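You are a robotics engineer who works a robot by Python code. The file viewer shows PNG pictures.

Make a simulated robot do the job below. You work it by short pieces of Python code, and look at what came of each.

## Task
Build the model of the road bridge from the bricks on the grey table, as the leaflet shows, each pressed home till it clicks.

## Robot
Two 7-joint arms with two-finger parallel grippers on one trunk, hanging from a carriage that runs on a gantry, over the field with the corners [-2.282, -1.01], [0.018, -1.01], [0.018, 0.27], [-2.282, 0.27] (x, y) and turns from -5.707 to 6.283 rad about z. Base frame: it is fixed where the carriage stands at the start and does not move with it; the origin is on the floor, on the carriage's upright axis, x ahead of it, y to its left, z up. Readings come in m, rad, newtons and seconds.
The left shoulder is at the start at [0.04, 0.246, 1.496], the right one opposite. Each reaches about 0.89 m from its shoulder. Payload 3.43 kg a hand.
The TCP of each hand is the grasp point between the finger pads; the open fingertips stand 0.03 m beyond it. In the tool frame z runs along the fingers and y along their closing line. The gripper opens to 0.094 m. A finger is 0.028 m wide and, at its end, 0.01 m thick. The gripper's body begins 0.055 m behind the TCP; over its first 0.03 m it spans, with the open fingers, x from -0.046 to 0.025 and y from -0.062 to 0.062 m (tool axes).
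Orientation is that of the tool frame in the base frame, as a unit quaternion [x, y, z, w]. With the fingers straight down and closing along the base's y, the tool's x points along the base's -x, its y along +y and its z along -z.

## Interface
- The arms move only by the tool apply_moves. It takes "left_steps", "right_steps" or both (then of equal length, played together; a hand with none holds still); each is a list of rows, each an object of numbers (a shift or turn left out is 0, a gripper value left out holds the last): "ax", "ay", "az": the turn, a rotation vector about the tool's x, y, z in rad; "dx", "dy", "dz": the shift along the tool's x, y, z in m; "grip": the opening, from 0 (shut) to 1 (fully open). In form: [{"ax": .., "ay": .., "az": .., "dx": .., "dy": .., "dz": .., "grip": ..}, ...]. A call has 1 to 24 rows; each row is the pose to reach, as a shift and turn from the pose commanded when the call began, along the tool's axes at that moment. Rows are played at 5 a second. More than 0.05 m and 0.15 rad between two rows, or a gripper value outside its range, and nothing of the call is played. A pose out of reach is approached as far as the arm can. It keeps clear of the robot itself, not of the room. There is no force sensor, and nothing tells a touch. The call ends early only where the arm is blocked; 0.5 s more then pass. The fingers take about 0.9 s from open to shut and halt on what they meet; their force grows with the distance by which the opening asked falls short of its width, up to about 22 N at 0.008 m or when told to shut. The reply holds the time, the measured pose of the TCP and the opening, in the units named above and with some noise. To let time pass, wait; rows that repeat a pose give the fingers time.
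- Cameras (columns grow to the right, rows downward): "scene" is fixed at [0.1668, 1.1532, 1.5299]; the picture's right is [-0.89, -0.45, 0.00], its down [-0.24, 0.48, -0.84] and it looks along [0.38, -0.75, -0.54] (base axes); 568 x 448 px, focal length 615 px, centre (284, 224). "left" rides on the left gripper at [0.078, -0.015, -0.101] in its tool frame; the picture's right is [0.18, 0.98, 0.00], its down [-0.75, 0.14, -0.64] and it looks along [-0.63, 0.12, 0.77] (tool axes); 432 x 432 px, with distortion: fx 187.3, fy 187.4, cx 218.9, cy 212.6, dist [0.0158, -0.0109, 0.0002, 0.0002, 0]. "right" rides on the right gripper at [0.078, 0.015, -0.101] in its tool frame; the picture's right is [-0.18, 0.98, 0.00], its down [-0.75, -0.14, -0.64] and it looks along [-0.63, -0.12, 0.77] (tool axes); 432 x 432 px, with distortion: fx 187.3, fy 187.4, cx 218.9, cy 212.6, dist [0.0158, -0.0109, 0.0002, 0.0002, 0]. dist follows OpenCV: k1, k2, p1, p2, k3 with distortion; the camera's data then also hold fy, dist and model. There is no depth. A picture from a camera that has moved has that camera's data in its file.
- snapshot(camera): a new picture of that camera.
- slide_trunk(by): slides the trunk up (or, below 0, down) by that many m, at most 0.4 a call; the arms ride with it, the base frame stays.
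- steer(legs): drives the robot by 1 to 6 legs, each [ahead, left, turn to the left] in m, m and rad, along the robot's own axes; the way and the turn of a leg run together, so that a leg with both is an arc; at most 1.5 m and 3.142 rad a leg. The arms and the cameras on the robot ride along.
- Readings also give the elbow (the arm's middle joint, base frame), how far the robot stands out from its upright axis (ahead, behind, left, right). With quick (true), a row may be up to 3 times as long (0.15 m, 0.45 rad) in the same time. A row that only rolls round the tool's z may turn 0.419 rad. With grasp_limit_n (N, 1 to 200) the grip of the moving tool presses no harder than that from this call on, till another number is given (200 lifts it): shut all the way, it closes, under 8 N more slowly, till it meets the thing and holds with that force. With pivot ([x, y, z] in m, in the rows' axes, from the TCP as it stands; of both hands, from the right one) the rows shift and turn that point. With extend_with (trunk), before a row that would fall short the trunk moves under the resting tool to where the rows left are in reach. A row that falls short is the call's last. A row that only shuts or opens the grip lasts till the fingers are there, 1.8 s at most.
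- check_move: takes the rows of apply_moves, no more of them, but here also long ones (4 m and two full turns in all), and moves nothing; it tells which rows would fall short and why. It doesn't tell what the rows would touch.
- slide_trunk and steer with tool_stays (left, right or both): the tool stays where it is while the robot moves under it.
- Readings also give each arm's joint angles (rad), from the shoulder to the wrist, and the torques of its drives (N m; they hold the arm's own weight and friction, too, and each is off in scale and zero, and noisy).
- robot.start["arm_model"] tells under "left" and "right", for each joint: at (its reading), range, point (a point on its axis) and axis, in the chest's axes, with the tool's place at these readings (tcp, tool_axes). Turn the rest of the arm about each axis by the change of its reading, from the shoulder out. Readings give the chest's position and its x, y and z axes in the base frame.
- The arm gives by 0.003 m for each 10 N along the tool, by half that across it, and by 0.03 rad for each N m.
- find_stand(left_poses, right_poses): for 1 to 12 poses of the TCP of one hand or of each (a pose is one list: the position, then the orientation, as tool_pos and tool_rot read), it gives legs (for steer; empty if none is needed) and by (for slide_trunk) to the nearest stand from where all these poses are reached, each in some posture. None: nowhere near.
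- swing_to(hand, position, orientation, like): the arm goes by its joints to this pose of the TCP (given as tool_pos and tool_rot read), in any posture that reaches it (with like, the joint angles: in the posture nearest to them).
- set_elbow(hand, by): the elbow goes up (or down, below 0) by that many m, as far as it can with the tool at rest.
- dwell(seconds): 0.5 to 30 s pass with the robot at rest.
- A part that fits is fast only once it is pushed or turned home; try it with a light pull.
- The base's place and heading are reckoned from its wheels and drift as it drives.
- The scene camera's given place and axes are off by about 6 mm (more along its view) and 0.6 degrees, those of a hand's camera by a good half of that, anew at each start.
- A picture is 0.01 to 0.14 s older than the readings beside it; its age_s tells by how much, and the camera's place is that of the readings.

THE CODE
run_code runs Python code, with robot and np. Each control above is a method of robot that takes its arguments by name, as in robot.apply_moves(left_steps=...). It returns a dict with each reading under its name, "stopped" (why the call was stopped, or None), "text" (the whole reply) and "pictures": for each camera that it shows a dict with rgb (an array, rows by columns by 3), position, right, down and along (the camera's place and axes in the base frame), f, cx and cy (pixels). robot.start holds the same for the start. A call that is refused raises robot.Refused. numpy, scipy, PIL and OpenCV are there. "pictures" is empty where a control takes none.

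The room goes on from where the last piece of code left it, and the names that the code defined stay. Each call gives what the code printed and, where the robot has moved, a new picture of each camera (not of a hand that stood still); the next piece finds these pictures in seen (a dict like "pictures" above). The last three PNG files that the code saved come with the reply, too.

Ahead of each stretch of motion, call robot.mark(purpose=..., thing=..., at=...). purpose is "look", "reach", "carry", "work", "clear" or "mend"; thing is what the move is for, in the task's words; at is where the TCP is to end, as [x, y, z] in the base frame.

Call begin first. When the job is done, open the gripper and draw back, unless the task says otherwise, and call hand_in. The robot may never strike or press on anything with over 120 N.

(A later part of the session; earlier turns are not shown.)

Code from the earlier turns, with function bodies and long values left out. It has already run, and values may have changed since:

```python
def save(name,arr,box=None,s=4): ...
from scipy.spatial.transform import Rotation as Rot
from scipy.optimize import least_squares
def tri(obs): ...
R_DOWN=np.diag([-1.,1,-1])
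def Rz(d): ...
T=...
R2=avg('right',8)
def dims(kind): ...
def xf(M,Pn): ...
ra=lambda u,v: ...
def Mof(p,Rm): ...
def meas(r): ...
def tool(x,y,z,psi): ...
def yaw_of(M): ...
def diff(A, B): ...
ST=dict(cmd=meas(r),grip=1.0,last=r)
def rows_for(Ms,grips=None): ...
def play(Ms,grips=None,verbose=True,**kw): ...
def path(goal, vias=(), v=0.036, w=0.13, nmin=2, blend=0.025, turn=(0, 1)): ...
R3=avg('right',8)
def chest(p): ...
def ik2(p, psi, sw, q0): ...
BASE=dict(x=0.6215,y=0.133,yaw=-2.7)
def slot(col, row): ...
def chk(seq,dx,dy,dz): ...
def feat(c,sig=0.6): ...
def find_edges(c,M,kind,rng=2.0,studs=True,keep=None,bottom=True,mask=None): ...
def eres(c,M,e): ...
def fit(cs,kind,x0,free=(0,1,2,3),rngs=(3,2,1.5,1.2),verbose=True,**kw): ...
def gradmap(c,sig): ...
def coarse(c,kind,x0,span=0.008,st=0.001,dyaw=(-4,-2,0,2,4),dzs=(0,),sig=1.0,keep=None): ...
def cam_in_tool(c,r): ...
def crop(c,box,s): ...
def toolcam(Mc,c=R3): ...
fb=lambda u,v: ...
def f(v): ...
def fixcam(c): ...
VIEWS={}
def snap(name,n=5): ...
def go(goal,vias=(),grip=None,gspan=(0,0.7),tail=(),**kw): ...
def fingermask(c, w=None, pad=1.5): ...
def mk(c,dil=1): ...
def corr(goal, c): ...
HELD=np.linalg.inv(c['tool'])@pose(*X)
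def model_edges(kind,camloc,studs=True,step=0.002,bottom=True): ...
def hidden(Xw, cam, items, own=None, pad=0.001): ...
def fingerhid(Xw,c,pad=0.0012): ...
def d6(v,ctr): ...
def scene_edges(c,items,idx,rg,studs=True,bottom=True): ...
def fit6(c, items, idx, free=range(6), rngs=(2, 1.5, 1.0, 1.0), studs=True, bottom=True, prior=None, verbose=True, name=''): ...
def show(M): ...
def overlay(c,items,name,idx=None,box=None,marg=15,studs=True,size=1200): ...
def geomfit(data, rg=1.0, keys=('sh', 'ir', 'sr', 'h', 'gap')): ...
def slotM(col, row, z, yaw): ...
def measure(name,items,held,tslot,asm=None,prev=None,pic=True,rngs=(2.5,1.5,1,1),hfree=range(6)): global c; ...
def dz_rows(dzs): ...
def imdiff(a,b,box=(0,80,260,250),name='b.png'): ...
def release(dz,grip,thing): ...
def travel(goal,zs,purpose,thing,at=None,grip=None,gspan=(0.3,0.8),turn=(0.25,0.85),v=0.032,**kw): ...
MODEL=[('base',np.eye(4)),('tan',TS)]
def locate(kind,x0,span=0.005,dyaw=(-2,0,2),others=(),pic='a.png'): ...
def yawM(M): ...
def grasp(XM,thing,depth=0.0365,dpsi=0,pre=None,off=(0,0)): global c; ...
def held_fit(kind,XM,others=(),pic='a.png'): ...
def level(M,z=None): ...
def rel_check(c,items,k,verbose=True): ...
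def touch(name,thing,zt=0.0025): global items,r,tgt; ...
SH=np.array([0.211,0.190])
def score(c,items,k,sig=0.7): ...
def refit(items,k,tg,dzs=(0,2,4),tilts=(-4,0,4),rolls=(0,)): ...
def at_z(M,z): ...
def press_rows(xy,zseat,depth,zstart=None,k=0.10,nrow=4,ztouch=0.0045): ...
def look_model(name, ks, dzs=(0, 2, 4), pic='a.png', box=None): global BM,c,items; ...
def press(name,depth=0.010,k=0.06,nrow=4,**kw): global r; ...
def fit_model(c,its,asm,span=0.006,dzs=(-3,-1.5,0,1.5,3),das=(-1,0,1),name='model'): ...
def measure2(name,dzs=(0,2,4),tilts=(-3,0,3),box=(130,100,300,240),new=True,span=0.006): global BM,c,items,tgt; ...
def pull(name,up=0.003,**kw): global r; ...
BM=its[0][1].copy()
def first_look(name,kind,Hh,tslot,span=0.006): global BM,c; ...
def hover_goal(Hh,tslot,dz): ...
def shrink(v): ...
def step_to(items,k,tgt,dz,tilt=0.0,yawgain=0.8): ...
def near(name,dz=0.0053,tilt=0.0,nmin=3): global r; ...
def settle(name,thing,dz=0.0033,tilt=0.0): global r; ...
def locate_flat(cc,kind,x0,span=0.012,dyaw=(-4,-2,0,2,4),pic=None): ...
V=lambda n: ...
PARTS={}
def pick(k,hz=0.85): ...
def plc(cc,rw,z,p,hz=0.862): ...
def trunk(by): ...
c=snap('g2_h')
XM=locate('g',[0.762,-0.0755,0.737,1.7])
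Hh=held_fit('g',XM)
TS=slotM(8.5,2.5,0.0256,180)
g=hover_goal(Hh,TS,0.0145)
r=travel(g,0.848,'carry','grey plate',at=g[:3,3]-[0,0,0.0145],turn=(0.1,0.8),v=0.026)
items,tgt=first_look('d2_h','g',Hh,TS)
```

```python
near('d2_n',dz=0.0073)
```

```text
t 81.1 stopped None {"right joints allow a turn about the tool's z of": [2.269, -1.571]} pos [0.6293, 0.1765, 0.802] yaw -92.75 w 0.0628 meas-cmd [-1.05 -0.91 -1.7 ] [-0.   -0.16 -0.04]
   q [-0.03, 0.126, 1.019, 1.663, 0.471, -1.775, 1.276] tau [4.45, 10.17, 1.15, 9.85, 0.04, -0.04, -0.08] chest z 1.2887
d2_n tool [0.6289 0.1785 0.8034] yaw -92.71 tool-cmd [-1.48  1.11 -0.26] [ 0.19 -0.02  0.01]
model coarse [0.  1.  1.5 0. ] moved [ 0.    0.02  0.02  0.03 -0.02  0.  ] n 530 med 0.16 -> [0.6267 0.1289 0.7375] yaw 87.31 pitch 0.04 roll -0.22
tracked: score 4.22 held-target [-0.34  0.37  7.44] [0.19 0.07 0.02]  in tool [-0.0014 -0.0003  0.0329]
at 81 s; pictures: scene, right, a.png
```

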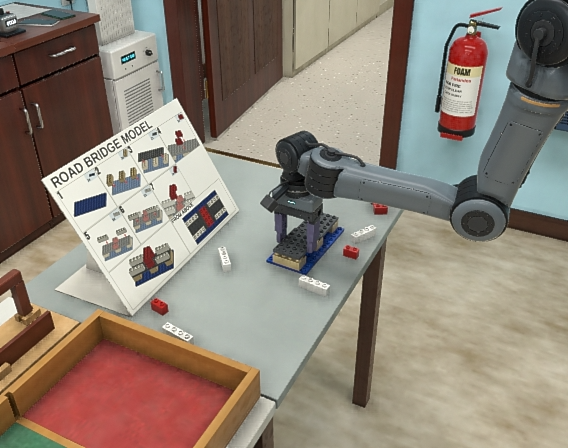

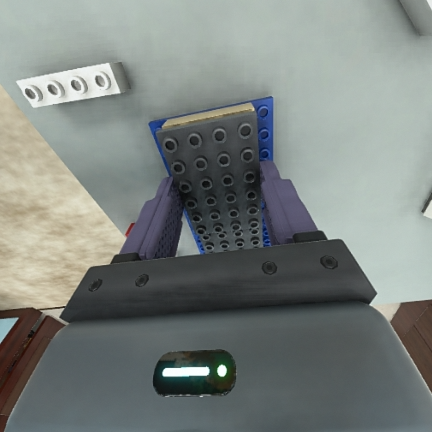

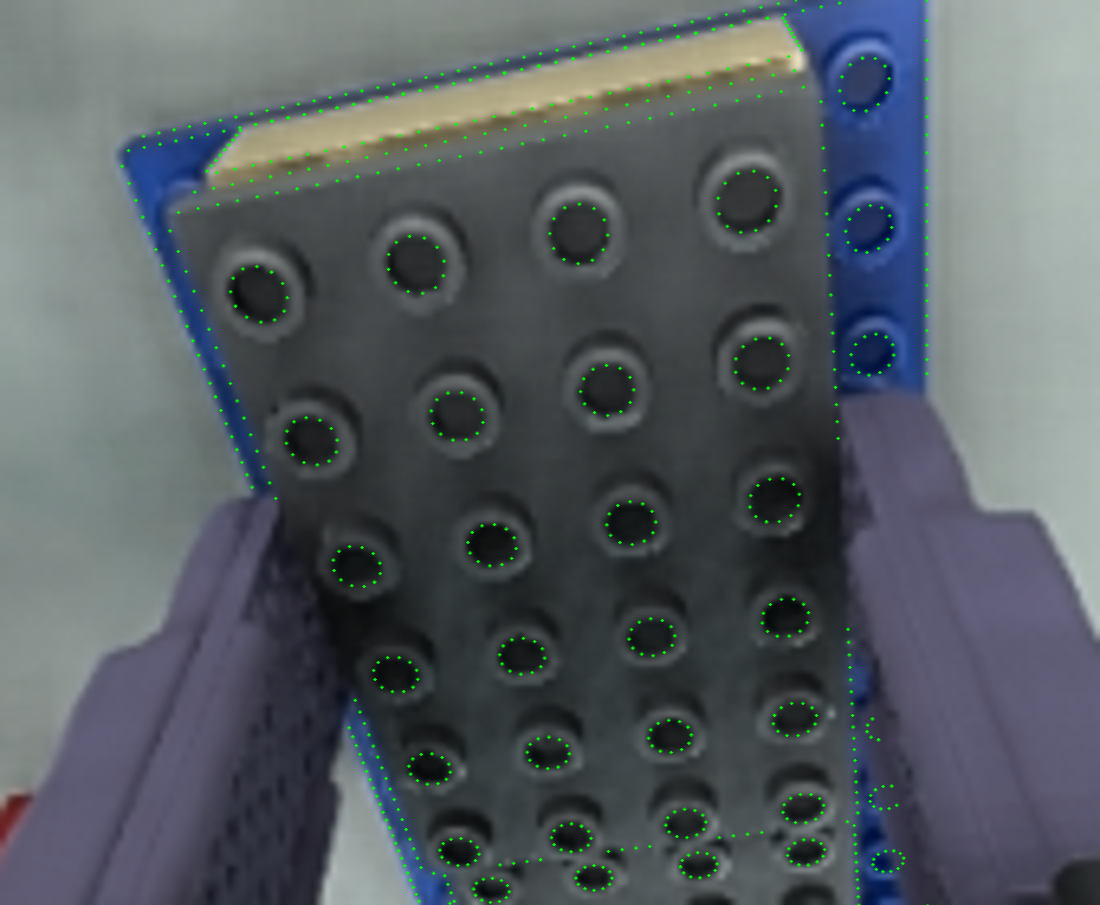

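```python
def settle(name,thing,dz=0.0033,tilt=0.0,gain=1.0):
    global r
    g=step_to(items,len(items)-1,tgt,dz,tilt); C=ST['cmd']; ST['zseat']=g[2,3]-dz
    g[:2,3]=C[:2,3]+gain*(g[:2,3]-C[:2,3])
    robot.mark(purpose='work',thing=thing,at=[float(g[0,3]),float(g[1,3]),float(ST['zseat'])])
    r=play([at_z(g,C[2,3]-0.25*(C[2,3]-g[2,3])),g]); measure2(name,dzs=())
settle('d2_t','grey plate',dz=0.0033,gain=0.6)
```

```text
t 81.8 stopped None {"right joints allow a turn about the tool's z of": [2.269, -1.745]} pos [0.6309, 0.1772, 0.7985] yaw -92.75 w 0.0628 meas-cmd [ 0.4  -0.05 -1.06] [ 0.   -0.   -0.02]
   q [-0.024, 0.124, 1.025, 1.651, 0.469, -1.765, 1.271] tau [4.69, 9.92, 1.18, 9.72, -0.01, 0.0, -0.14] chest z 1.2888
d2_t tool [0.6295 0.1774 0.7996] yaw -92.66 tool-cmd [-0.97  0.15  0.07] [ 0.19 -0.07  0.08]
model coarse [ 0. -1.  0.  0.] moved [-0.04  0.01 -0.15  0.09  0.06 -0.03] n 483 med 0.14 -> [0.6271 0.1282 0.7375] yaw 87.32 pitch -0.03 roll -0.30
tracked: score 4.34 held-target [-0.02  0.15  3.8 ] [0.2  0.13 0.03]  in tool [-0.0012 -0.0003  0.0327]
at 82 s; pictures: scene, right, a.png
```

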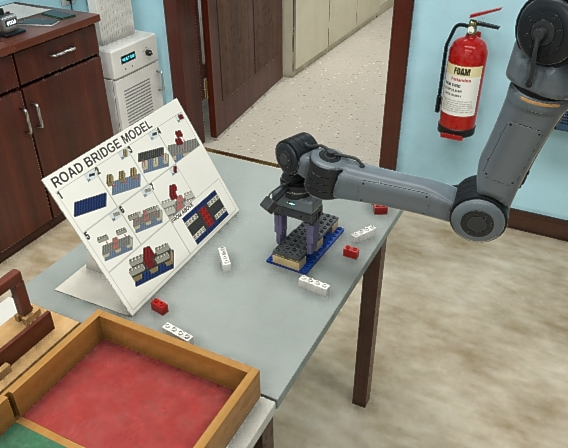

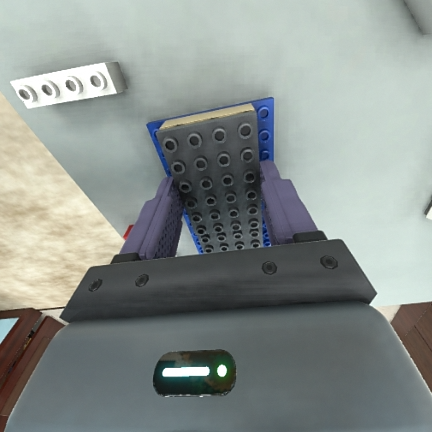

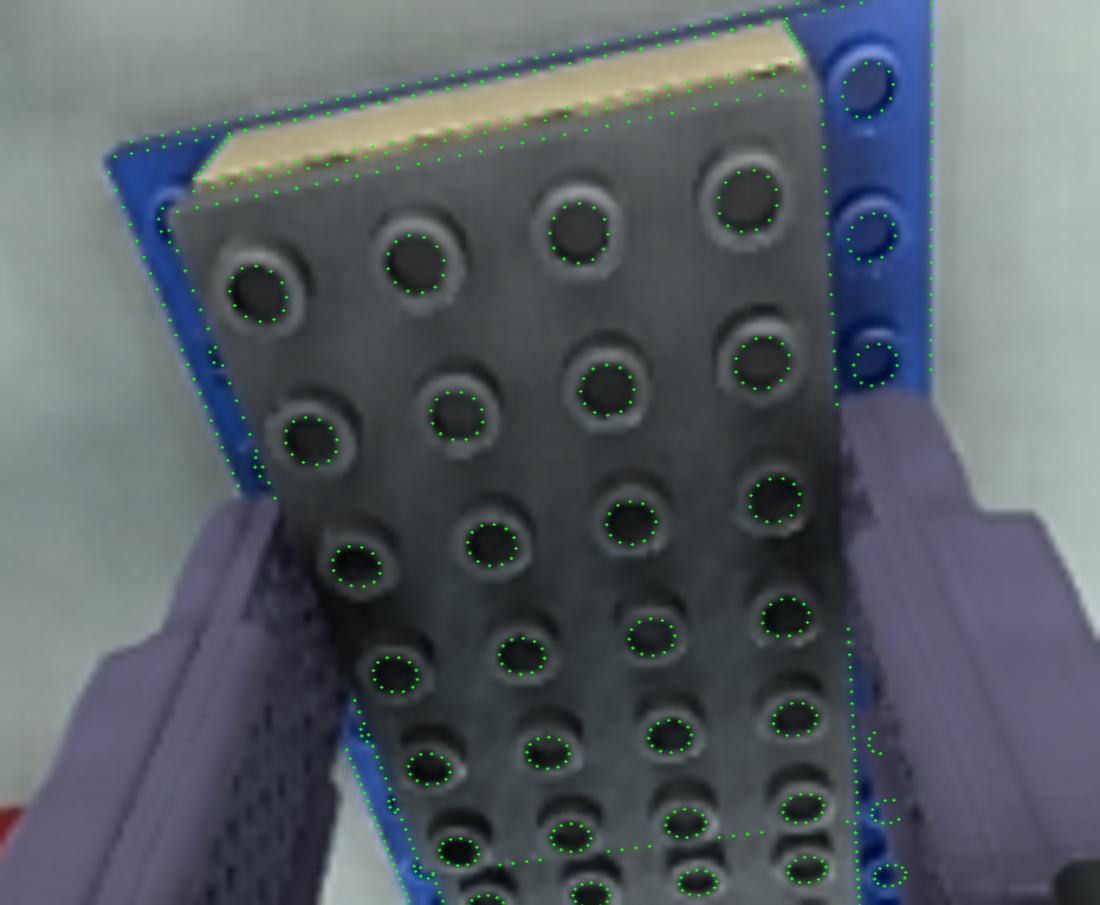

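```python
press('d2_p',depth=0.0105,k=0.12,tilts=(-2,0,2))
```

```text
t 82.9 stopped None {"right joints allow a turn about the tool's z of": [2.443, -5.585]} pos [0.6304, 0.1778, 0.7964] yaw -92.59 w 0.0631 meas-cmd [ 1.4   0.5  10.64] [ 0.49 -0.01  0.14]
   q [-0.017, 0.119, 1.033, 1.644, 0.469, -1.756, 1.262] tau [1.93, 3.59, 0.2, 0.71, -0.08, 1.26, -0.15] chest z 1.2895
d2_p tool [0.6294 0.1762 0.797 ] yaw -92.74 tool-cmd [ 0.42 -1.13 11.26] [ 0.6   0.04 -0.01]
model coarse [ 0. -1.  0.  0.] moved [-0.06  0.03 -0.15  0.15  0.08 -0.04] n 459 med 0.10 -> [0.6267 0.1273 0.7376] yaw 87.28 pitch 0.07 roll -0.19
tracked: score 4.40 held-target [0.09 0.09 1.83] [ 1.87 -0.46 -0.06]  in tool [-0.0011 -0.0004  0.032 ]
held moved [-0.03 -0.09 -0.16  0.05 -0.05 -0.03] n 762 med 0.11 -> [0.6290 0.1754 0.7650] yaw -92.77 pitch 1.83 roll 0.56
score 4.40 held-target [0.09 0.09 1.83] [ 1.88 -0.46 -0.06]  in tool [-0.0011 -0.0004  0.032 ]
tool over seat [ 0.53  0.87 33.87]
at 83 s; pictures: scene, a.png
```

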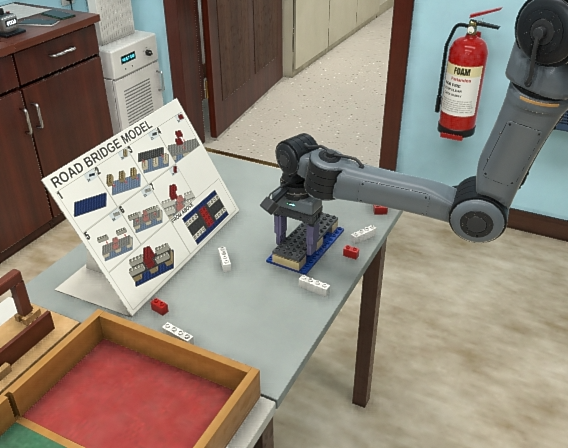

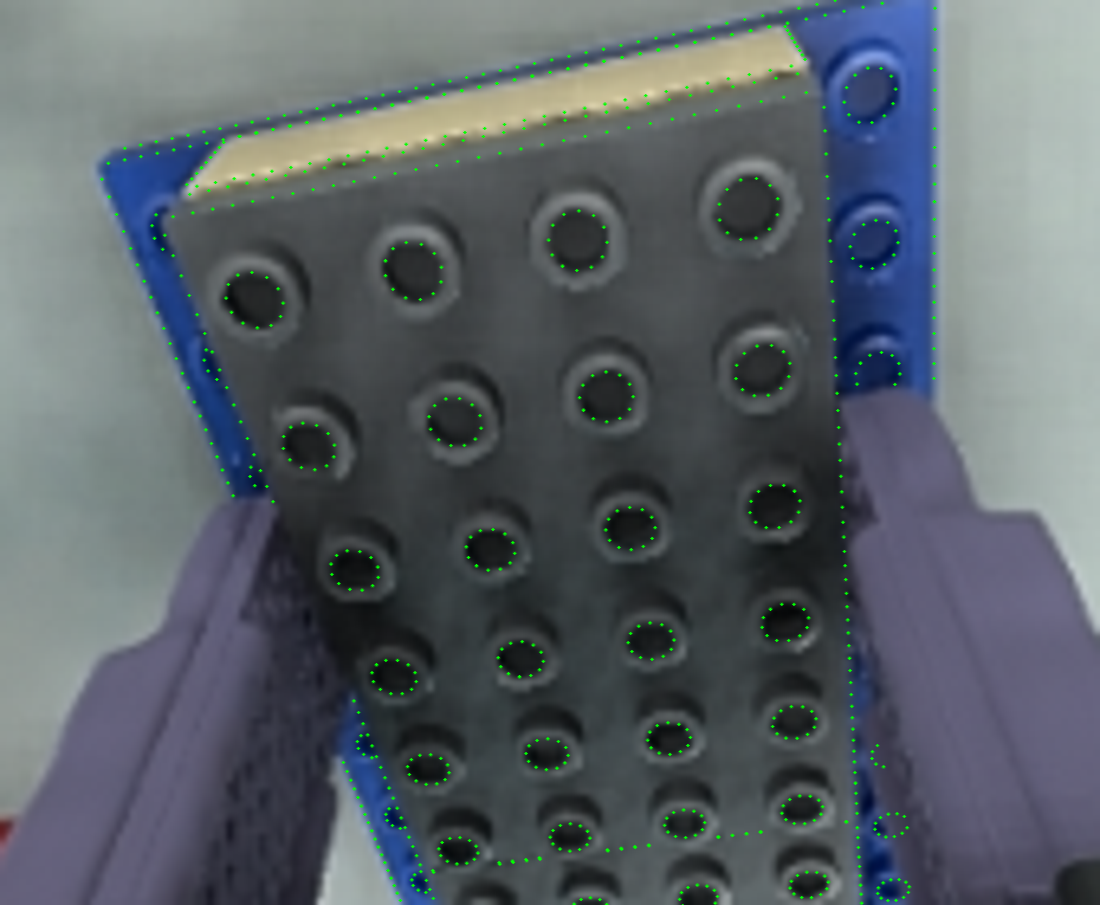

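```python
F=ST['free'].copy()
dy=Rz(-2.7)@np.array([0,0.0148,0])
top=at_z(F,F[2,3]+0.0105+0.011); top[:3,3]+=dy
robot.mark(purpose='work',thing='grey plate',at=[float(top[0,3]),float(top[1,3]),float(F[2,3]+0.0105)])
u=at_z(F,F[2,3]+0.001)
r=play([at_z(F,F[2,3]-0.004),u,u,at_z(F,F[2,3]+0.014),at_z(F,top[2,3]+0.002),top,top],[None,None,0.76,None,None,0.7,0.06])
def look_model(name,k,tslot,dzs=(0,2,4),tilts=(0,),pic='a.png',box=None,kind=None):
    # fits the model, then the last part on its own
    global c,items,BM,tgt
    rel=np.linalg.inv(items[0][1])@items[k][1]
    c=snap(name); B0=level(BM); its=[(kd,B0@M) for kd,M in MODEL]+[(items[k][0],B0@rel)]
    its=fit_model(c,its,list(range(len(MODEL)))); BM=its[0][1].copy(); tgt=BM@tslot
    items=refit(its,k,tgt,dzs,tilts)
    print('tool over seat',diff(c['tool'],tgt)[0])
    if pic: overlay(c,items,pic,box=box,size=1000)
look_model('d2_r',5,TS,tilts=(-2,0,2))
```

```text
t 85.8 stopped None {"right joints allow a turn about the tool's z of": [2.269, -1.396]} pos [0.6318, 0.1928, 0.8167] yaw -92.59 w 0.0046 meas-cmd [ 0.6   0.76 -1.06] [ 0.24 -0.09  0.14]
   q [-0.037, 0.143, 0.974, 1.691, 0.485, -1.815, 1.311] tau [5.14, 10.38, 1.44, 9.49, -0.02, -0.07, -0.11] chest z 1.2887
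d2_r tool [0.629  0.192  0.8163] yaw -92.77 tool-cmd [-2.17 -0.05 -1.49] [ 0.32  0.02 -0.03]
model coarse [-1.  2.  0.  0.] moved [ 0.02  0.01 -0.05  0.03  0.04  0.01] n 502 med 0.11 -> [0.6256 0.1287 0.7361] yaw 87.15 pitch -0.15 roll 0.15
held moved [-0.02 -0.09  0.11 -0.34  0.   -0.02] n 322 med 0.16 -> [0.6282 0.1771 0.7643] yaw -92.72 pitch 2.20 roll 0.71
score 4.23 held-target [0.16 0.55 2.48] [ 2.01 -0.96  0.11]  in tool [-0.0152 -0.0001  0.0519]
tool over seat [ 1.02 15.4  54.46]
at 86 s; pictures: scene, right, a.png
```

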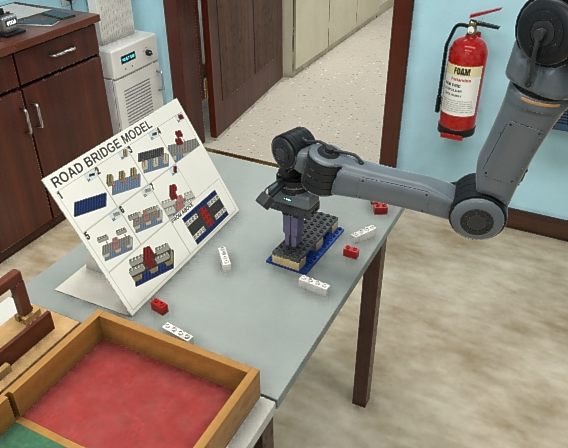

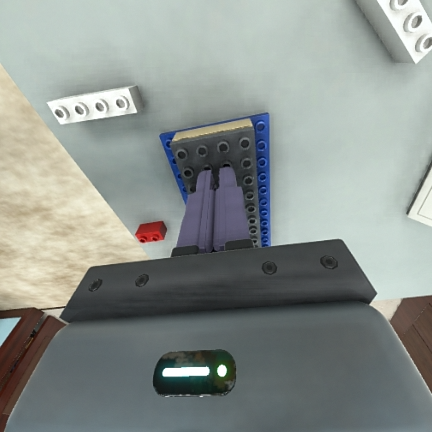

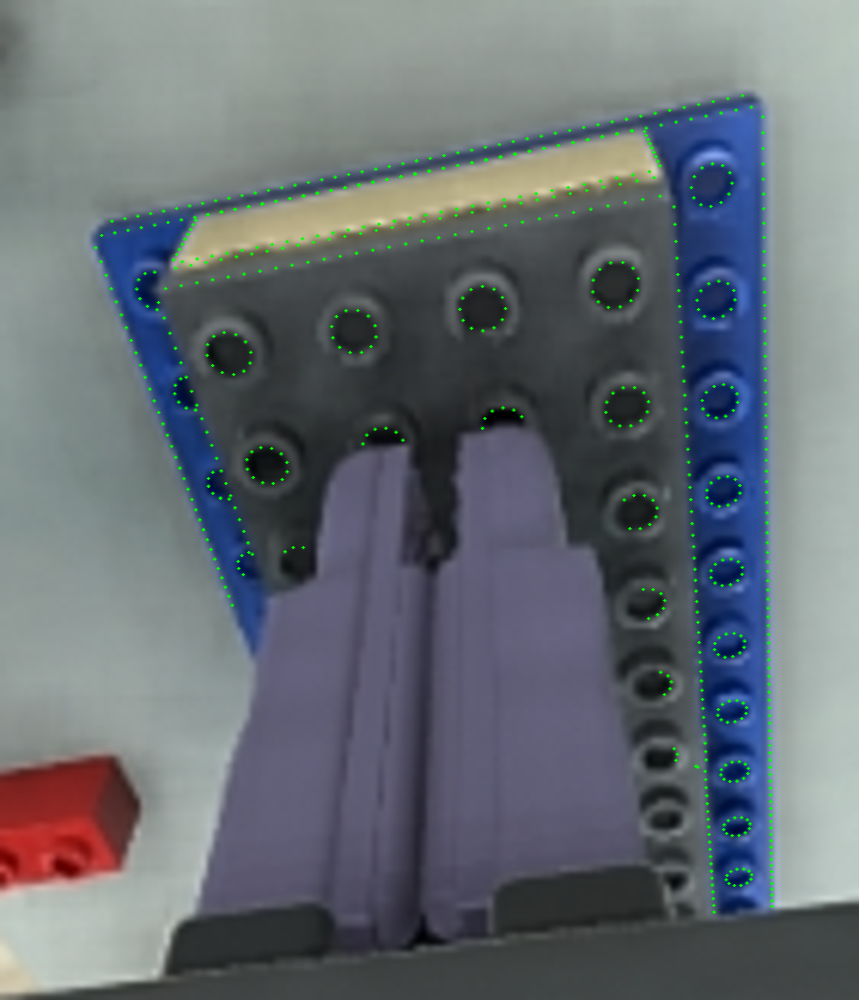

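```python
xy=ST['cmd'][:2,3]+[-0.0007,0.0003]; zs=ST['cmd'][2,3]-0.0115
ST['free']=at_z(ST['cmd'],zs); ST['free'][:2,3]=xy
r=play(press_rows(xy,zs,0.017,k=0.12,nrow=5))
look_model('d2_s',5,TS,tilts=(-2,0,2))
```

```text
t 87.2 stopped None {"right joints allow a turn about the tool's z of": [2.269, -5.585]} pos [0.6315, 0.1924, 0.8066] yaw -92.59 w 0.0036 meas-cmd [ 3.28  0.08 17.34] [ 0.24 -0.09  0.14]
   q [-0.028, 0.131, 0.977, 1.667, 0.489, -1.782, 1.302] tau [-0.78, -0.97, 0.87, -3.73, -0.02, 2.08, -0.19] chest z 1.2887
d2_s tool [0.6298 0.1928 0.8061] yaw -92.79 tool-cmd [ 1.55  0.44 16.85] [ 0.13 -0.03 -0.06]
model coarse [2.  0.  1.5 0. ] moved [ 0.03  0.05 -0.18  0.2  -0.1   0.03] n 477 med 0.10 -> [0.6271 0.1284 0.7371] yaw 87.03 pitch 0.32 roll 0.35
held moved [ 0.03  0.01 -0.3   0.19 -0.16  0.03] n 331 med 0.17 -> [0.6298 0.1765 0.7630] yaw -92.77 pitch -0.36 roll 0.05
score 4.33 held-target [ 0.04 -0.02  0.5 ] [-0.07 -0.4   0.21]  in tool [-0.0163  0.0008  0.0431]
tool over seat [-2.000e-02  1.625e+01  4.363e+01]
at 87 s; pictures: scene, right, a.png
```

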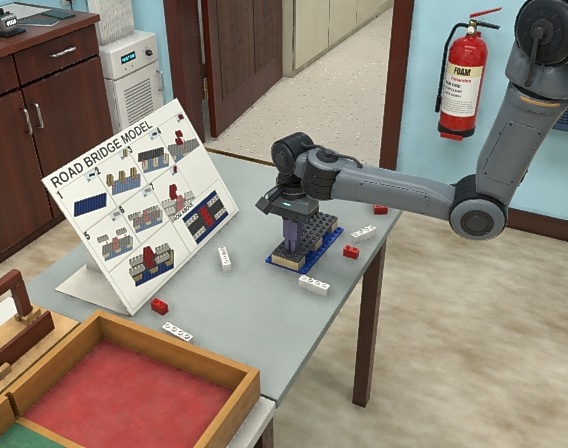

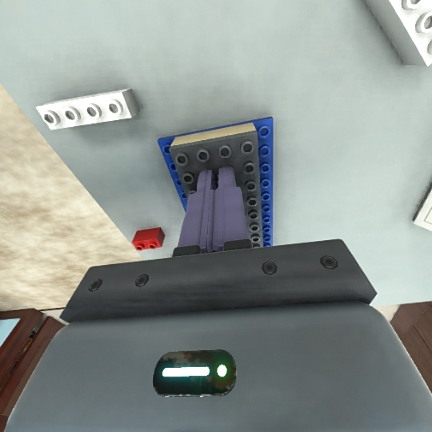

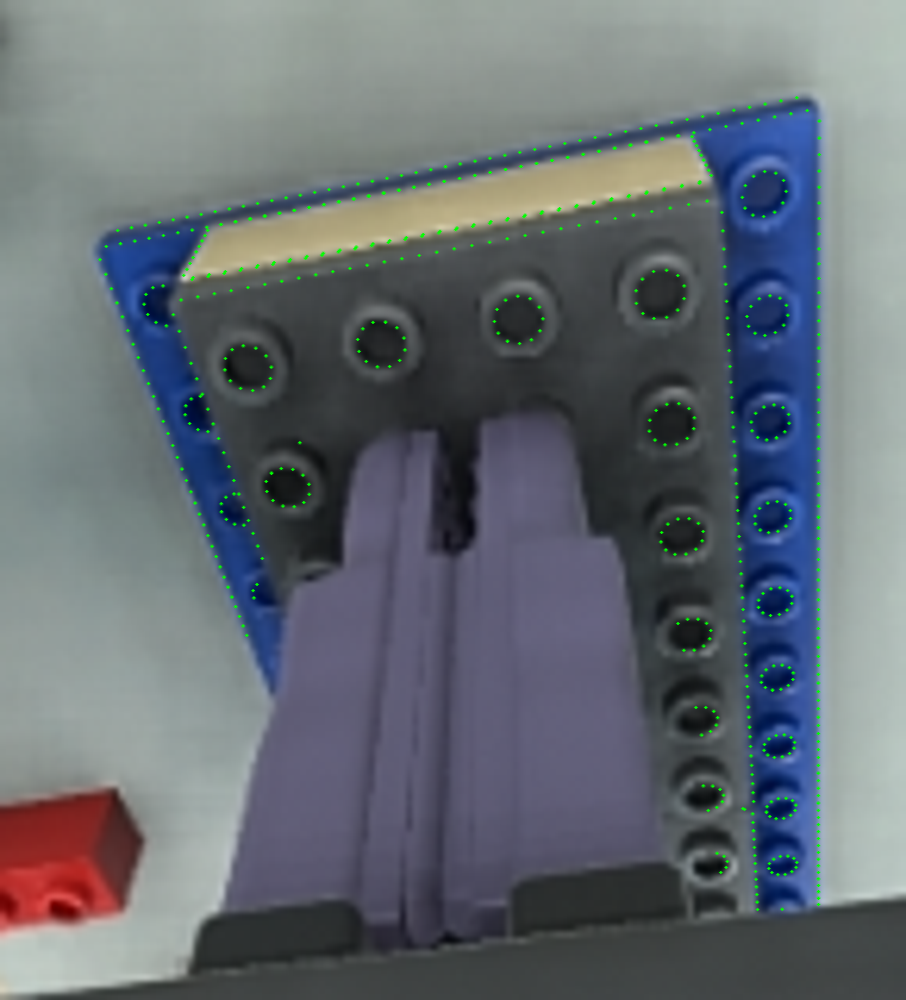

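```python
MODEL.append(('g',TS))
cR2=fixcam(R2);cR3=fixcam(R3); cB=V('tB_h')
Pb,e=tri([(cB,np.array([300+585/6-.5,130+375/6-.5])),(cR2,np.array([659/6-.5,100+545/6-.5])),(cR3,np.array([580/6-.5,190+401/6-.5]))]); print(Pb,e)
Pm,e=tri([(cR2,np.array([456/6-.5,100+733/6-.5])),(cR3,np.array([311/6-.5,190+724/6-.5]))]); print(Pm,e)
Pk,e=tri([(cB,np.array([300+555/6-.5,130+438/6-.5])),(cR2,np.array([627/6-.5,100+545/6-.5])),(cR3,np.array([528/6-.5,190+412/6-.5]))]); print(Pk,e)
print('lean from upright',np.degrees(np.arctan2(Pm[0]-Pk[0],Pm[2]-Pk[2])))
x,y,z,p=T['rb']; C=at_z(ST['free'],0.85)
for dz in (0.02,0.03,0.045,0.06):
    seq=[C,tool(x,y,0.85,p),tool(x,y,0.812+dz,p),tool(x,y,0.775+dz,p)]
    print(dz,robot.check_move(right_steps=rows_for(seq))['text'][:120])
```

```text
[0.82569429 0.49190192 0.74143242] [array([-0.8, -0.5]), array([0.3, 0.2]), array([-0.5,  0.2])]
[0.87185544 0.48333061 0.82365706] [array([0.5, 0.1]), array([-0.7, -0.1])]
[0.82829084 0.48265624 0.74885   ] [array([-0.3, -0.4]), array([-0.2,  0. ]), array([0.1, 0.2])]
lean from upright 30.214781580769657
0.02 every row is in reach
0.03 every row is in reach
0.045 every row is in reach
0.06 every row is in reach
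at 87 s; pictures: scene
```

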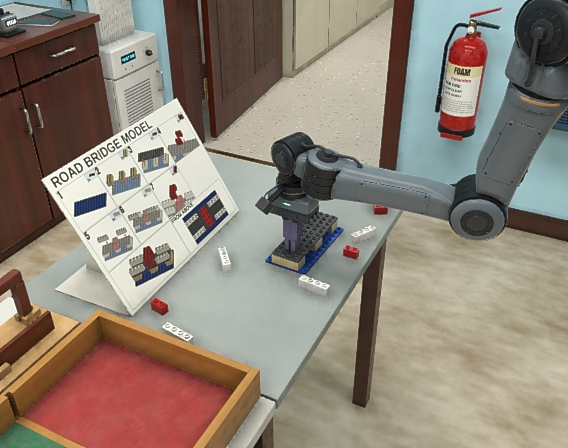

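```python
robot.mark(purpose='clear',thing='grey plate',at=at_z(ST['free'],0.82)[:3,3].tolist())
r=play([at_z(ST['free'],ST['free'][2,3]-0.003),at_z(ST['free'],0.82)])
look_model('d2_v',5,TS,tilts=(-2,0,2),pic=None) if False else None
x,y,z,p=T['rb']
r=travel(tool(x,y,0.848,p),0.848,'reach','red 1x2 brick',at=[x,y,0.777],grip=0.35,turn=(0.1,0.9),v=0.034)
r=trunk(-0.035)
c=snap('rb_h')
XM=locate('r',[x,y,0.737,p],dyaw=(-4,-2,0,2,4))
```

```text
t 88.1 stopped None {"right joints allow a turn about the tool's z of": [2.269, -1.396]} pos [0.6305, 0.1921, 0.8183] yaw -92.59 w 0.0049 meas-cmd [ 0.   -0.24 -1.7 ] [ 0.32 -0.01  0.14]
   q [-0.035, 0.136, 0.984, 1.707, 0.44, -1.824, 1.346] tau [5.6, 9.84, 1.64, 9.35, 0.05, 0.02, -0.16] chest z 1.2881
t 91.9 stopped None {"right joints allow a turn about the tool's z of": [3.142, -4.189]} pos [0.7912, 0.451, 0.8493] yaw -9.98 w 0.0327 meas-cmd [-0.42  0.24  1.3 ] [ 0.1  -0.12  0.15]
   q [0.717, 0.534, 0.524, 0.648, -0.084, -1.51, 0.67] tau [19.07, 11.65, 0.09, 9.48, 0.01, 0.02, -0.13] chest z 1.2883
trunk None [0.7921, 0.4502, 0.815] [-0.0298, 0.2555, 1.2562] [ 0.48 -0.56  2.  ] [ 0.1  -0.12  0.15]
rb_h tool [0.7912 0.4499 0.8147] yaw -9.98 tool-cmd [-0.37 -0.9   1.72] [ 0.14 -0.07  0.16]
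r moved [-0.56 -0.27  1.57 -1.79  0.07 -0.15] n 147 med 0.12 -> [0.7923 0.4495 0.7346] yaw -10.94 pitch -0.26 roll -1.77
at 93 s; pictures: scene, right, left, a.png
```

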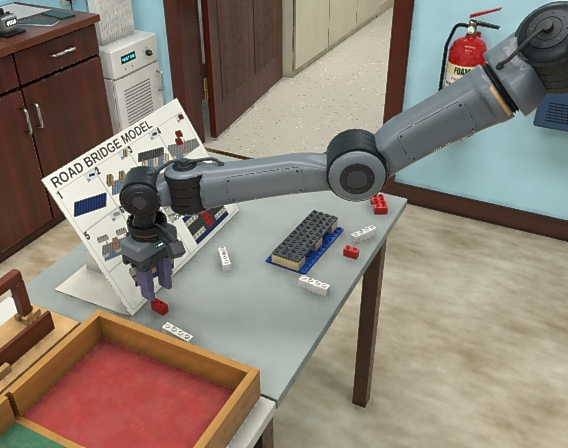

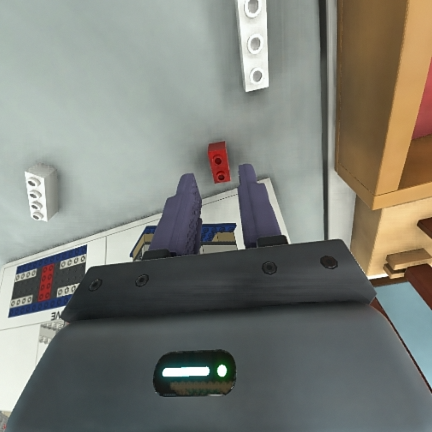

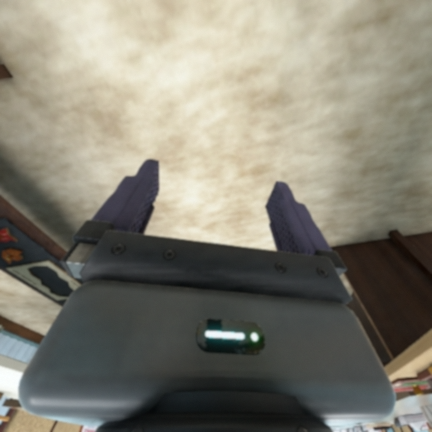

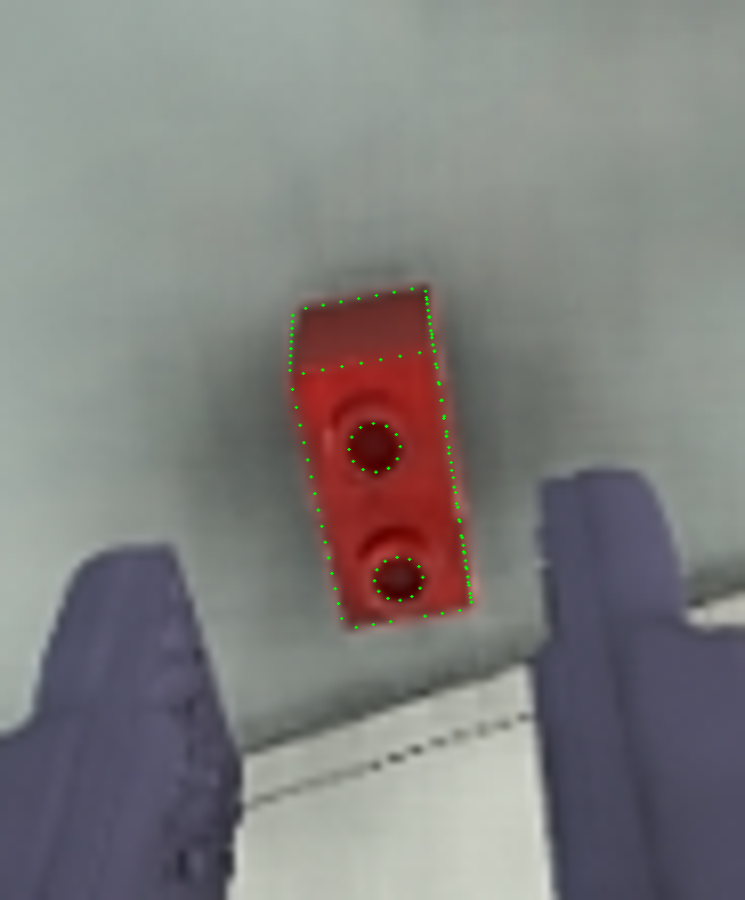

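```python
XM=locate_flat(c,'r',[XM[0,3],XM[1,3],0.737,yawM(XM)],span=0.003,dyaw=(-1,0,1))
r=grasp(XM,'red 1x2 brick',depth=0.0402,pre=0.30)
X0=XM.copy()
it,_=fit6(c,[('r',XM)],[0],studs=True,free=(0,1,5),rngs=(3,2,1.2),name='flat')
print('in tool',(np.linalg.inv(c['tool'])@it[0][1])[:3].round(4))
overlay(c,it,'a.png',marg=30,size=900,studs='all')
```

```text
r moved [ 0.05 -0.23  0.    0.    0.   -0.18] n 92 med 0.26 -> [0.7914 0.4503 0.7370] yaw -11.12 pitch 0.00 roll 0.00
t 94.8 stopped None {"right joints allow a turn about the tool's z of": [2.618, -3.84]} pos [0.7926, 0.4507, 0.7767] yaw -11.48 w 0.0145 meas-cmd [ 0.87 -0.47  1.22] [ 0.15  0.04 -0.2 ]
   q [0.798, 0.574, 0.468, 0.401, -0.077, -1.344, 0.695] tau [18.81, 10.75, 0.55, 9.43, -0.07, -0.09, -0.11] chest z 1.2525
g_44 tool [0.7915 0.4501 0.7771] yaw -11.49 tool-cmd [-0.27 -1.05  1.59] [ 0.18  0.09 -0.21]
flat moved [ 0.13 -0.75  0.    0.    0.   -1.38] n 56 med 0.17 -> [0.7915 0.4495 0.7370] yaw -12.50 pitch 0.00 roll 0.00
in tool [[-9.998e-01 -1.750e-02  2.900e-03 -3.000e-04]
 [-1.750e-02  9.998e-01  1.000e-04 -6.000e-04]
 [-2.900e-03  1.000e-04 -1.000e+00  4.010e-02]]
at 95 s; pictures: scene, right, a.png
```

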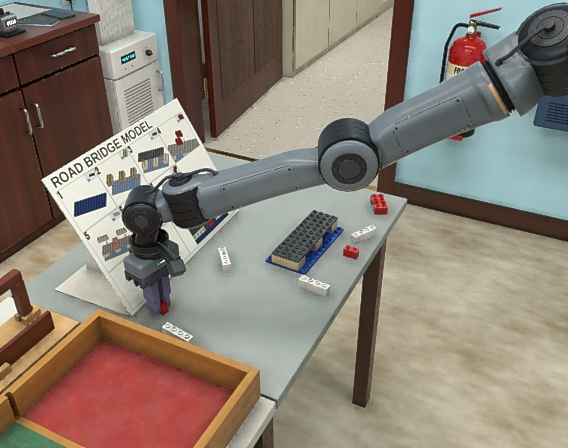

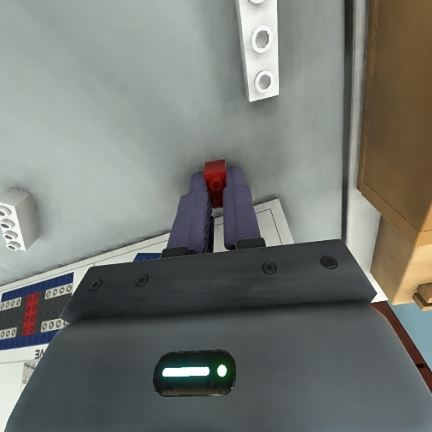

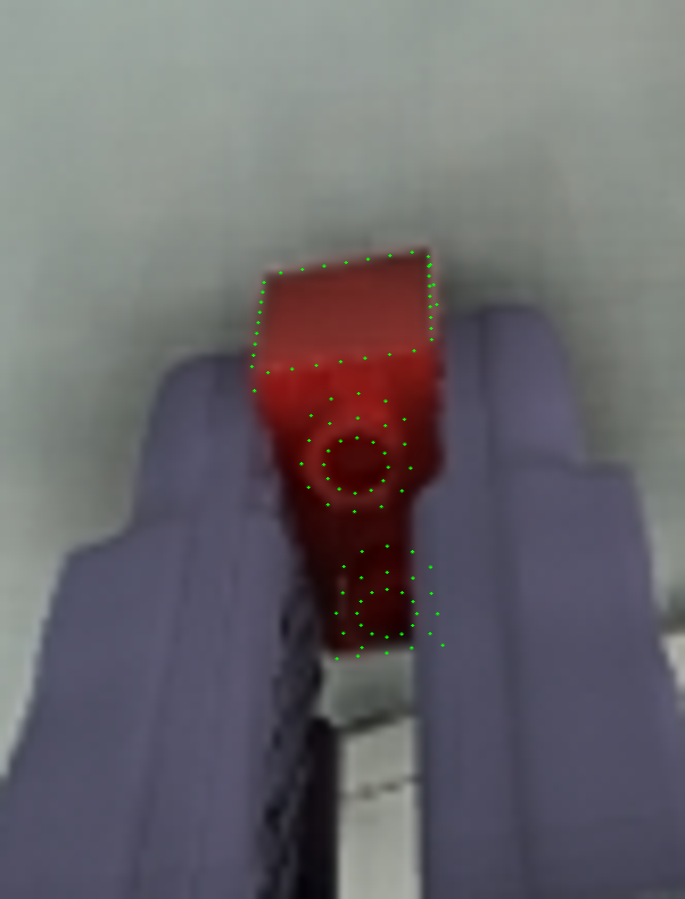

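```python
def freefit(cc,kind,M,nm=''):
    M0=locate_flat(cc,kind,[M[0,3],M[1,3],0.737,yawM(M)],span=0.004,dyaw=(-2,0,2))
    it,_=fit6(cc,[(kind,M0)],[0],studs='all',free=(0,1,2,5),rngs=(2,1.5,1,1,1),name=nm); return it[0][1]
import io,contextlib
def quiet(f,*a,**k):
    with contextlib.redirect_stdout(io.StringIO()): return f(*a,**k)
for vn in ('p1_h','p1_b','d2_h','d2_r'):
    cc=V(vn); w=quiet(freefit,cc,'w',PARTS['w1'])
    nmod={'p1_h':1,'p1_b':1,'d2_h':5,'d2_r':6}[vn]
    its=[(k,level(BM,0.737)@M) for k,M in MODEL[:nmod]]
    if vn=='d2_h': its.append(('g',cc['tool']@Hh))
    if vn[0]=='p': its.append(('tan',cc['tool']@HELD))
    its=quiet(fit_model,cc,its,list(range(nmod)))
    print(vn,'white z - base z',round((w[2,3]-its[0][1][2,3])*1000,2))
for vn in ('rb_h','g_44'):
    cc=V(vn)
    for k in ('w4','w3'): print(vn,k,show(quiet(freefit,cc,'w',PARTS[k])),'tool z',cc['tool'][2,3].round(4))
```

```text
p1_h white z - base z 0.52
p1_b white z - base z 1.17
d2_h white z - base z 0.3
d2_r white z - base z -0.8
rb_h w4 [0.7140 0.5004 0.7372] yaw -8.97 pitch 0.00 roll 0.00 tool z 0.8147
rb_h w3 [0.7594 0.2629 0.7363] yaw -48.70 pitch 0.00 roll 0.00 tool z 0.8147
g_44 w4 [0.7140 0.5003 0.7375] yaw -9.22 pitch 0.00 roll 0.00 tool z 0.7771
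g_44 w3 [0.7593 0.2633 0.7366] yaw -48.93 pitch 0.00 roll 0.00 tool z 0.7771
at 95 s; pictures: none, as the robot has not moved
```

```python
def fit_tool(c,kind,Hh,free,others=(),rngs=(1.5,1,1),studs=True):
    # fit in the tool's axes: free from x,y,z (mm) and turns about them (deg)
    Hh=Hh.copy(); free=list(free)
    for rg in rngs:
        its=[(kind,c['tool']@Hh)]+list(others); e=scene_edges(c,its,[0],rg,studs)[0]
        def f(v):
            y=np.zeros(6); y[free]=v; return eres(c,c['tool']@d6(y,Hh[:3,3])@Hh,e)
        s=least_squares(f,np.zeros(len(free)),loss='cauchy',f_scale=0.3); y=np.zeros(6); y[free]=s.x; Hh=d6(y,Hh[:3,3])@Hh
    return Hh,len(s.fun),np.median(np.abs(s.fun))
def ideal(x,y,z,pitch=0): return Mof([x,y,z],Rot.from_euler('y',pitch,degrees=True).as_matrix()@R_DOWN)
Hh,n,md=fit_tool(c,'r',ideal(-0.0003,-0.0003,0.0403),(0,1)); print(Hh[:3,3].round(4),n,md)
Hh[1,3]=-0.0003
robot.mark(purpose='carry',thing='red 1x2 brick',at=[0.652,0.127,0.81])
r=trunk(0.085)
TS=slotM(5.5,4,0.032,180)
g=hover_goal(Hh,TS,0.013); print(g[:3,3],yaw_of(g))
p0=ST['cmd'][:3,3]
r=go(g,vias=[(g[0,3],g[1,3],p0[2])],turn=(0,0.8),v=0.034)
def look_small(name,kind,Hh,new=True,box=(130,100,300,240),span=0.006):
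    global c,items,tgt,BM
    if new: c=snap(name)
    B0=level(BM,0.737); its=[(k,B0@M) for k,M in MODEL]+[(kind,c['tool']@Hh)]; n=len(MODEL)
    its=fit_model(c,its,list(range(n)),span); BM=its[0][1].copy(); tgt=BM@TS; items=its
    H2,nn,md=fit_tool(c,kind,Hh,(0,1),its[:n]); H3,_,_=fit_tool(c,kind,Hh,(2,),its[:n])
    print('held-target',*diff(its[n][1],tgt),'| refit xy',((H2-Hh)[:2,3]*1000).round(2),'or z',round((H3-Hh)[2,3]*1000,2),'n',nn,'| tool over seat',diff(c['tool'],tgt)[0])
    overlay(c,items,'a.png',box=box,size=1100)
look_small('r1_h','r',Hh,box=(100,40,330,260))
```

```text
[-0.0003 -0.0004  0.0403] 56 0.13259199534754978
trunk None [0.7919, 0.4501, 0.8615] [-0.0308, 0.2563, 1.3376] [ 0.17 -1.07  1.02] [ 0.26 -0.08 -0.2 ]
[0.65142141 0.12752491 0.8223    ] -92.96965809598055
t 99.6 stopped None {"right joints allow a turn about the tool's z of": [2.618, -5.585]} pos [0.6503, 0.1281, 0.8247] yaw -92.92 w 0.0145 meas-cmd [-1.12  0.58  2.4 ] [ 0.08 -0.08  0.05]
   q [0.023, 0.173, 1.159, 1.501, 0.478, -1.679, 1.121] tau [3.94, 11.49, 0.33, 9.89, 0.05, -0.08, -0.08] chest z 1.3377
r1_h tool [0.6497 0.1275 0.8237] yaw -92.82 tool-cmd [-1.75 -0.07  1.36] [0.18 0.01 0.15]
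model coarse [1. 0. 0. 0.] moved [ 0.   -0.04 -0.01 -0.   -0.07  0.  ] n 1278 med 0.19 -> [0.6283 0.1282 0.7369] yaw 87.16 pitch -0.00 roll -0.20
held-target [-2.82  0.21 14.42] [0.19 0.2  0.02] | refit xy [ 0.19 -0.17] or z 0.29 n 58 | tool over seat [-2.5   0.42 54.72]
at 100 s; pictures: scene, right, left, a.png
```

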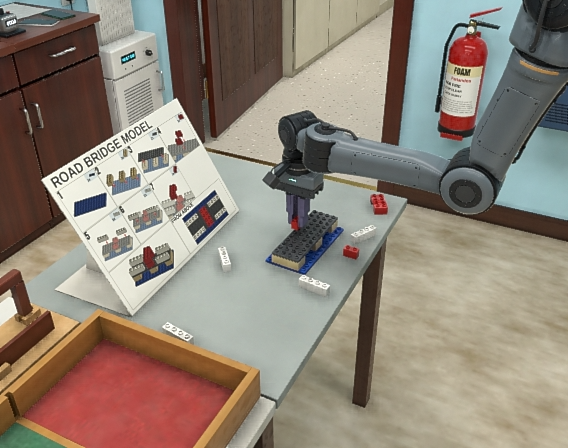

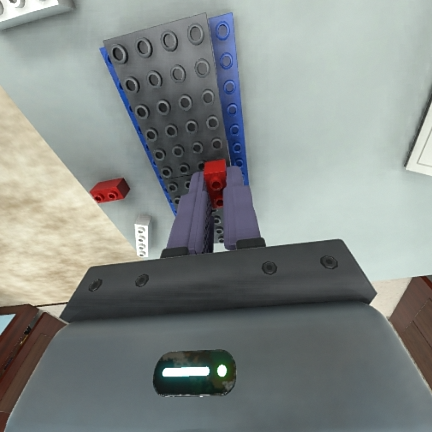

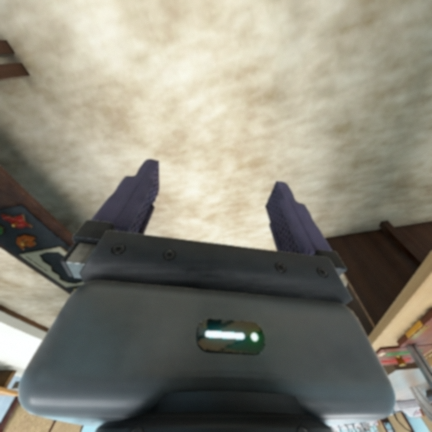

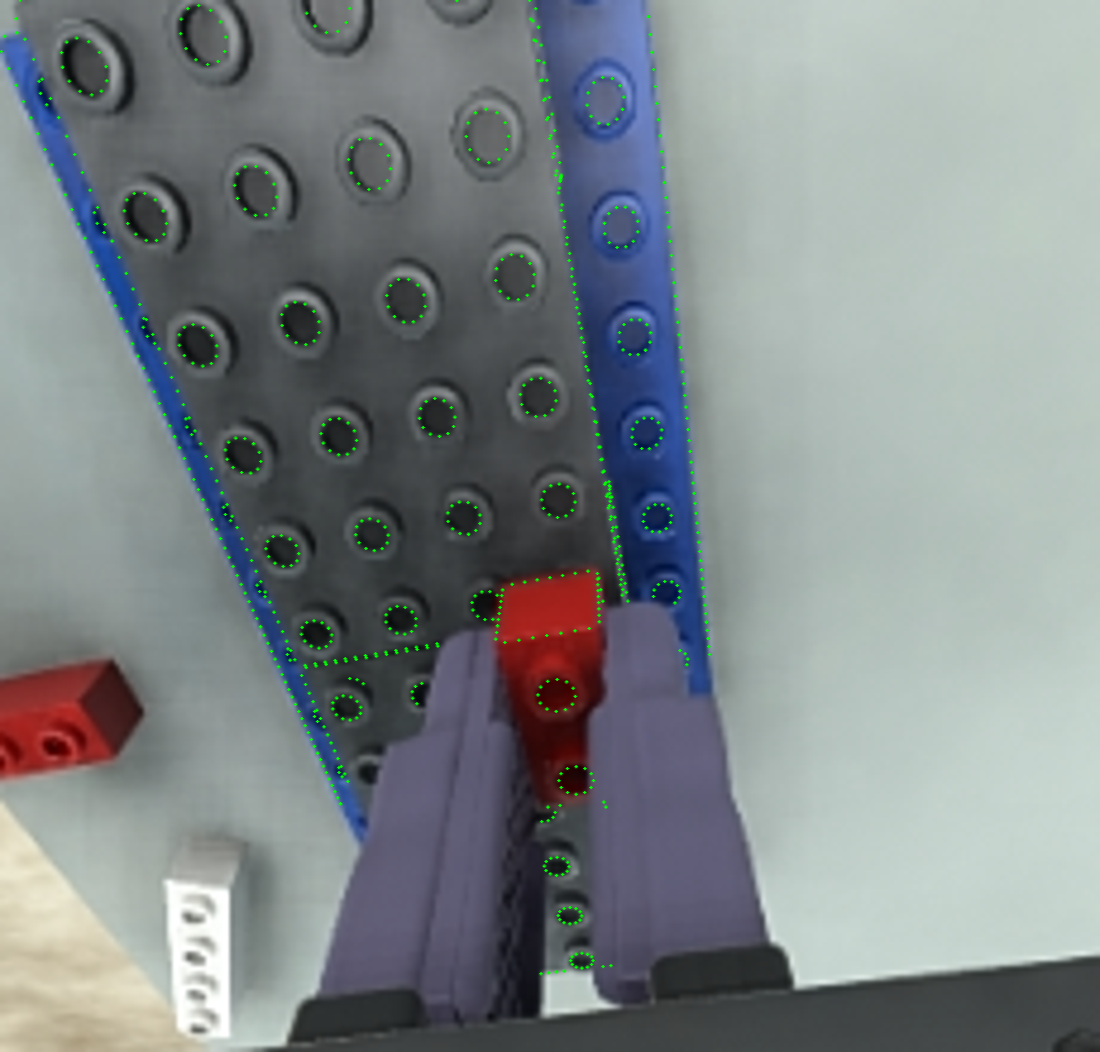

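```python
KIND='r'
def near_s(name,dz=0.0053):
    global r
    r=go(step_to(items,len(items)-1,tgt,dz),nmin=3); look_small(name,KIND,Hh)
def settle_s(name,thing,dz=0.0033,gain=1.0):
    global r
    g=step_to(items,len(items)-1,tgt,dz); C=ST['cmd']; ST['zseat']=g[2,3]-dz
    g[:2,3]=C[:2,3]+gain*(g[:2,3]-C[:2,3])
    robot.mark(purpose='work',thing=thing,at=[float(g[0,3]),float(g[1,3]),float(ST['zseat'])])
    r=play([at_z(g,C[2,3]-0.15*(C[2,3]-g[2,3])),g]); look_small(name,KIND,Hh)
def press_s(name,depth=0.007,k=0.12,nrow=4):
    global r
    C=ST['cmd'].copy(); ST['free']=at_z(C,ST['zseat']); zseat=ST['zseat']; rad=C[:2,3]-SH; rad/=np.linalg.norm(rad); Ms=[]
    for u in np.arange(1,nrow+1)/nrow:
        M=at_z(C,C[2,3]+u*(zseat-depth-C[2,3])); M[:2,3]-=k*rad*max(0,zseat+0.002-M[2,3]); Ms.append(M)
    r=play(Ms); look_small(name,KIND,Hh)
def pull_s(name,up=0.003):
    global r
    F=ST['free']; z0=ST['cmd'][2,3]; z1=F[2,3]+up
    r=play([at_z(F,z0+(z1-z0)*0.55),at_z(F,z1)]); look_small(name,KIND,Hh)
near_s('r1_n')
```

```text
t 100.4 stopped None {"right joints allow a turn about the tool's z of": [2.793, -5.76]} pos [0.6528, 0.1298, 0.8142] yaw -92.92 w 0.0145 meas-cmd [-0.65  2.43  1.02] [ 0.08 -0.08  0.07]
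   q [0.038, 0.178, 1.171, 1.463, 0.473, -1.649, 1.114] tau [4.44, 11.56, 0.42, 9.88, 0.0, -0.02, -0.11] chest z 1.3376
r1_n tool [0.6529 0.1269 0.8142] yaw -92.84 tool-cmd [-0.54 -0.46  1.04] [0.21 0.02 0.14]
model coarse [0. 0. 0. 0.] moved [-0.02  0.03 -0.02  0.13 -0.04 -0.08] n 1259 med 0.19 -> [0.6284 0.1279 0.7370] yaw 87.16 pitch 0.07 roll -0.16
held-target [0.32 0.01 4.85] [ 0.29  0.18 -0.01] | refit xy [ 0.22 -0.1 ] or z 0.35 n 59 | tool over seat [ 0.66  0.19 45.15]
at 100 s; pictures: scene, right, a.png
```

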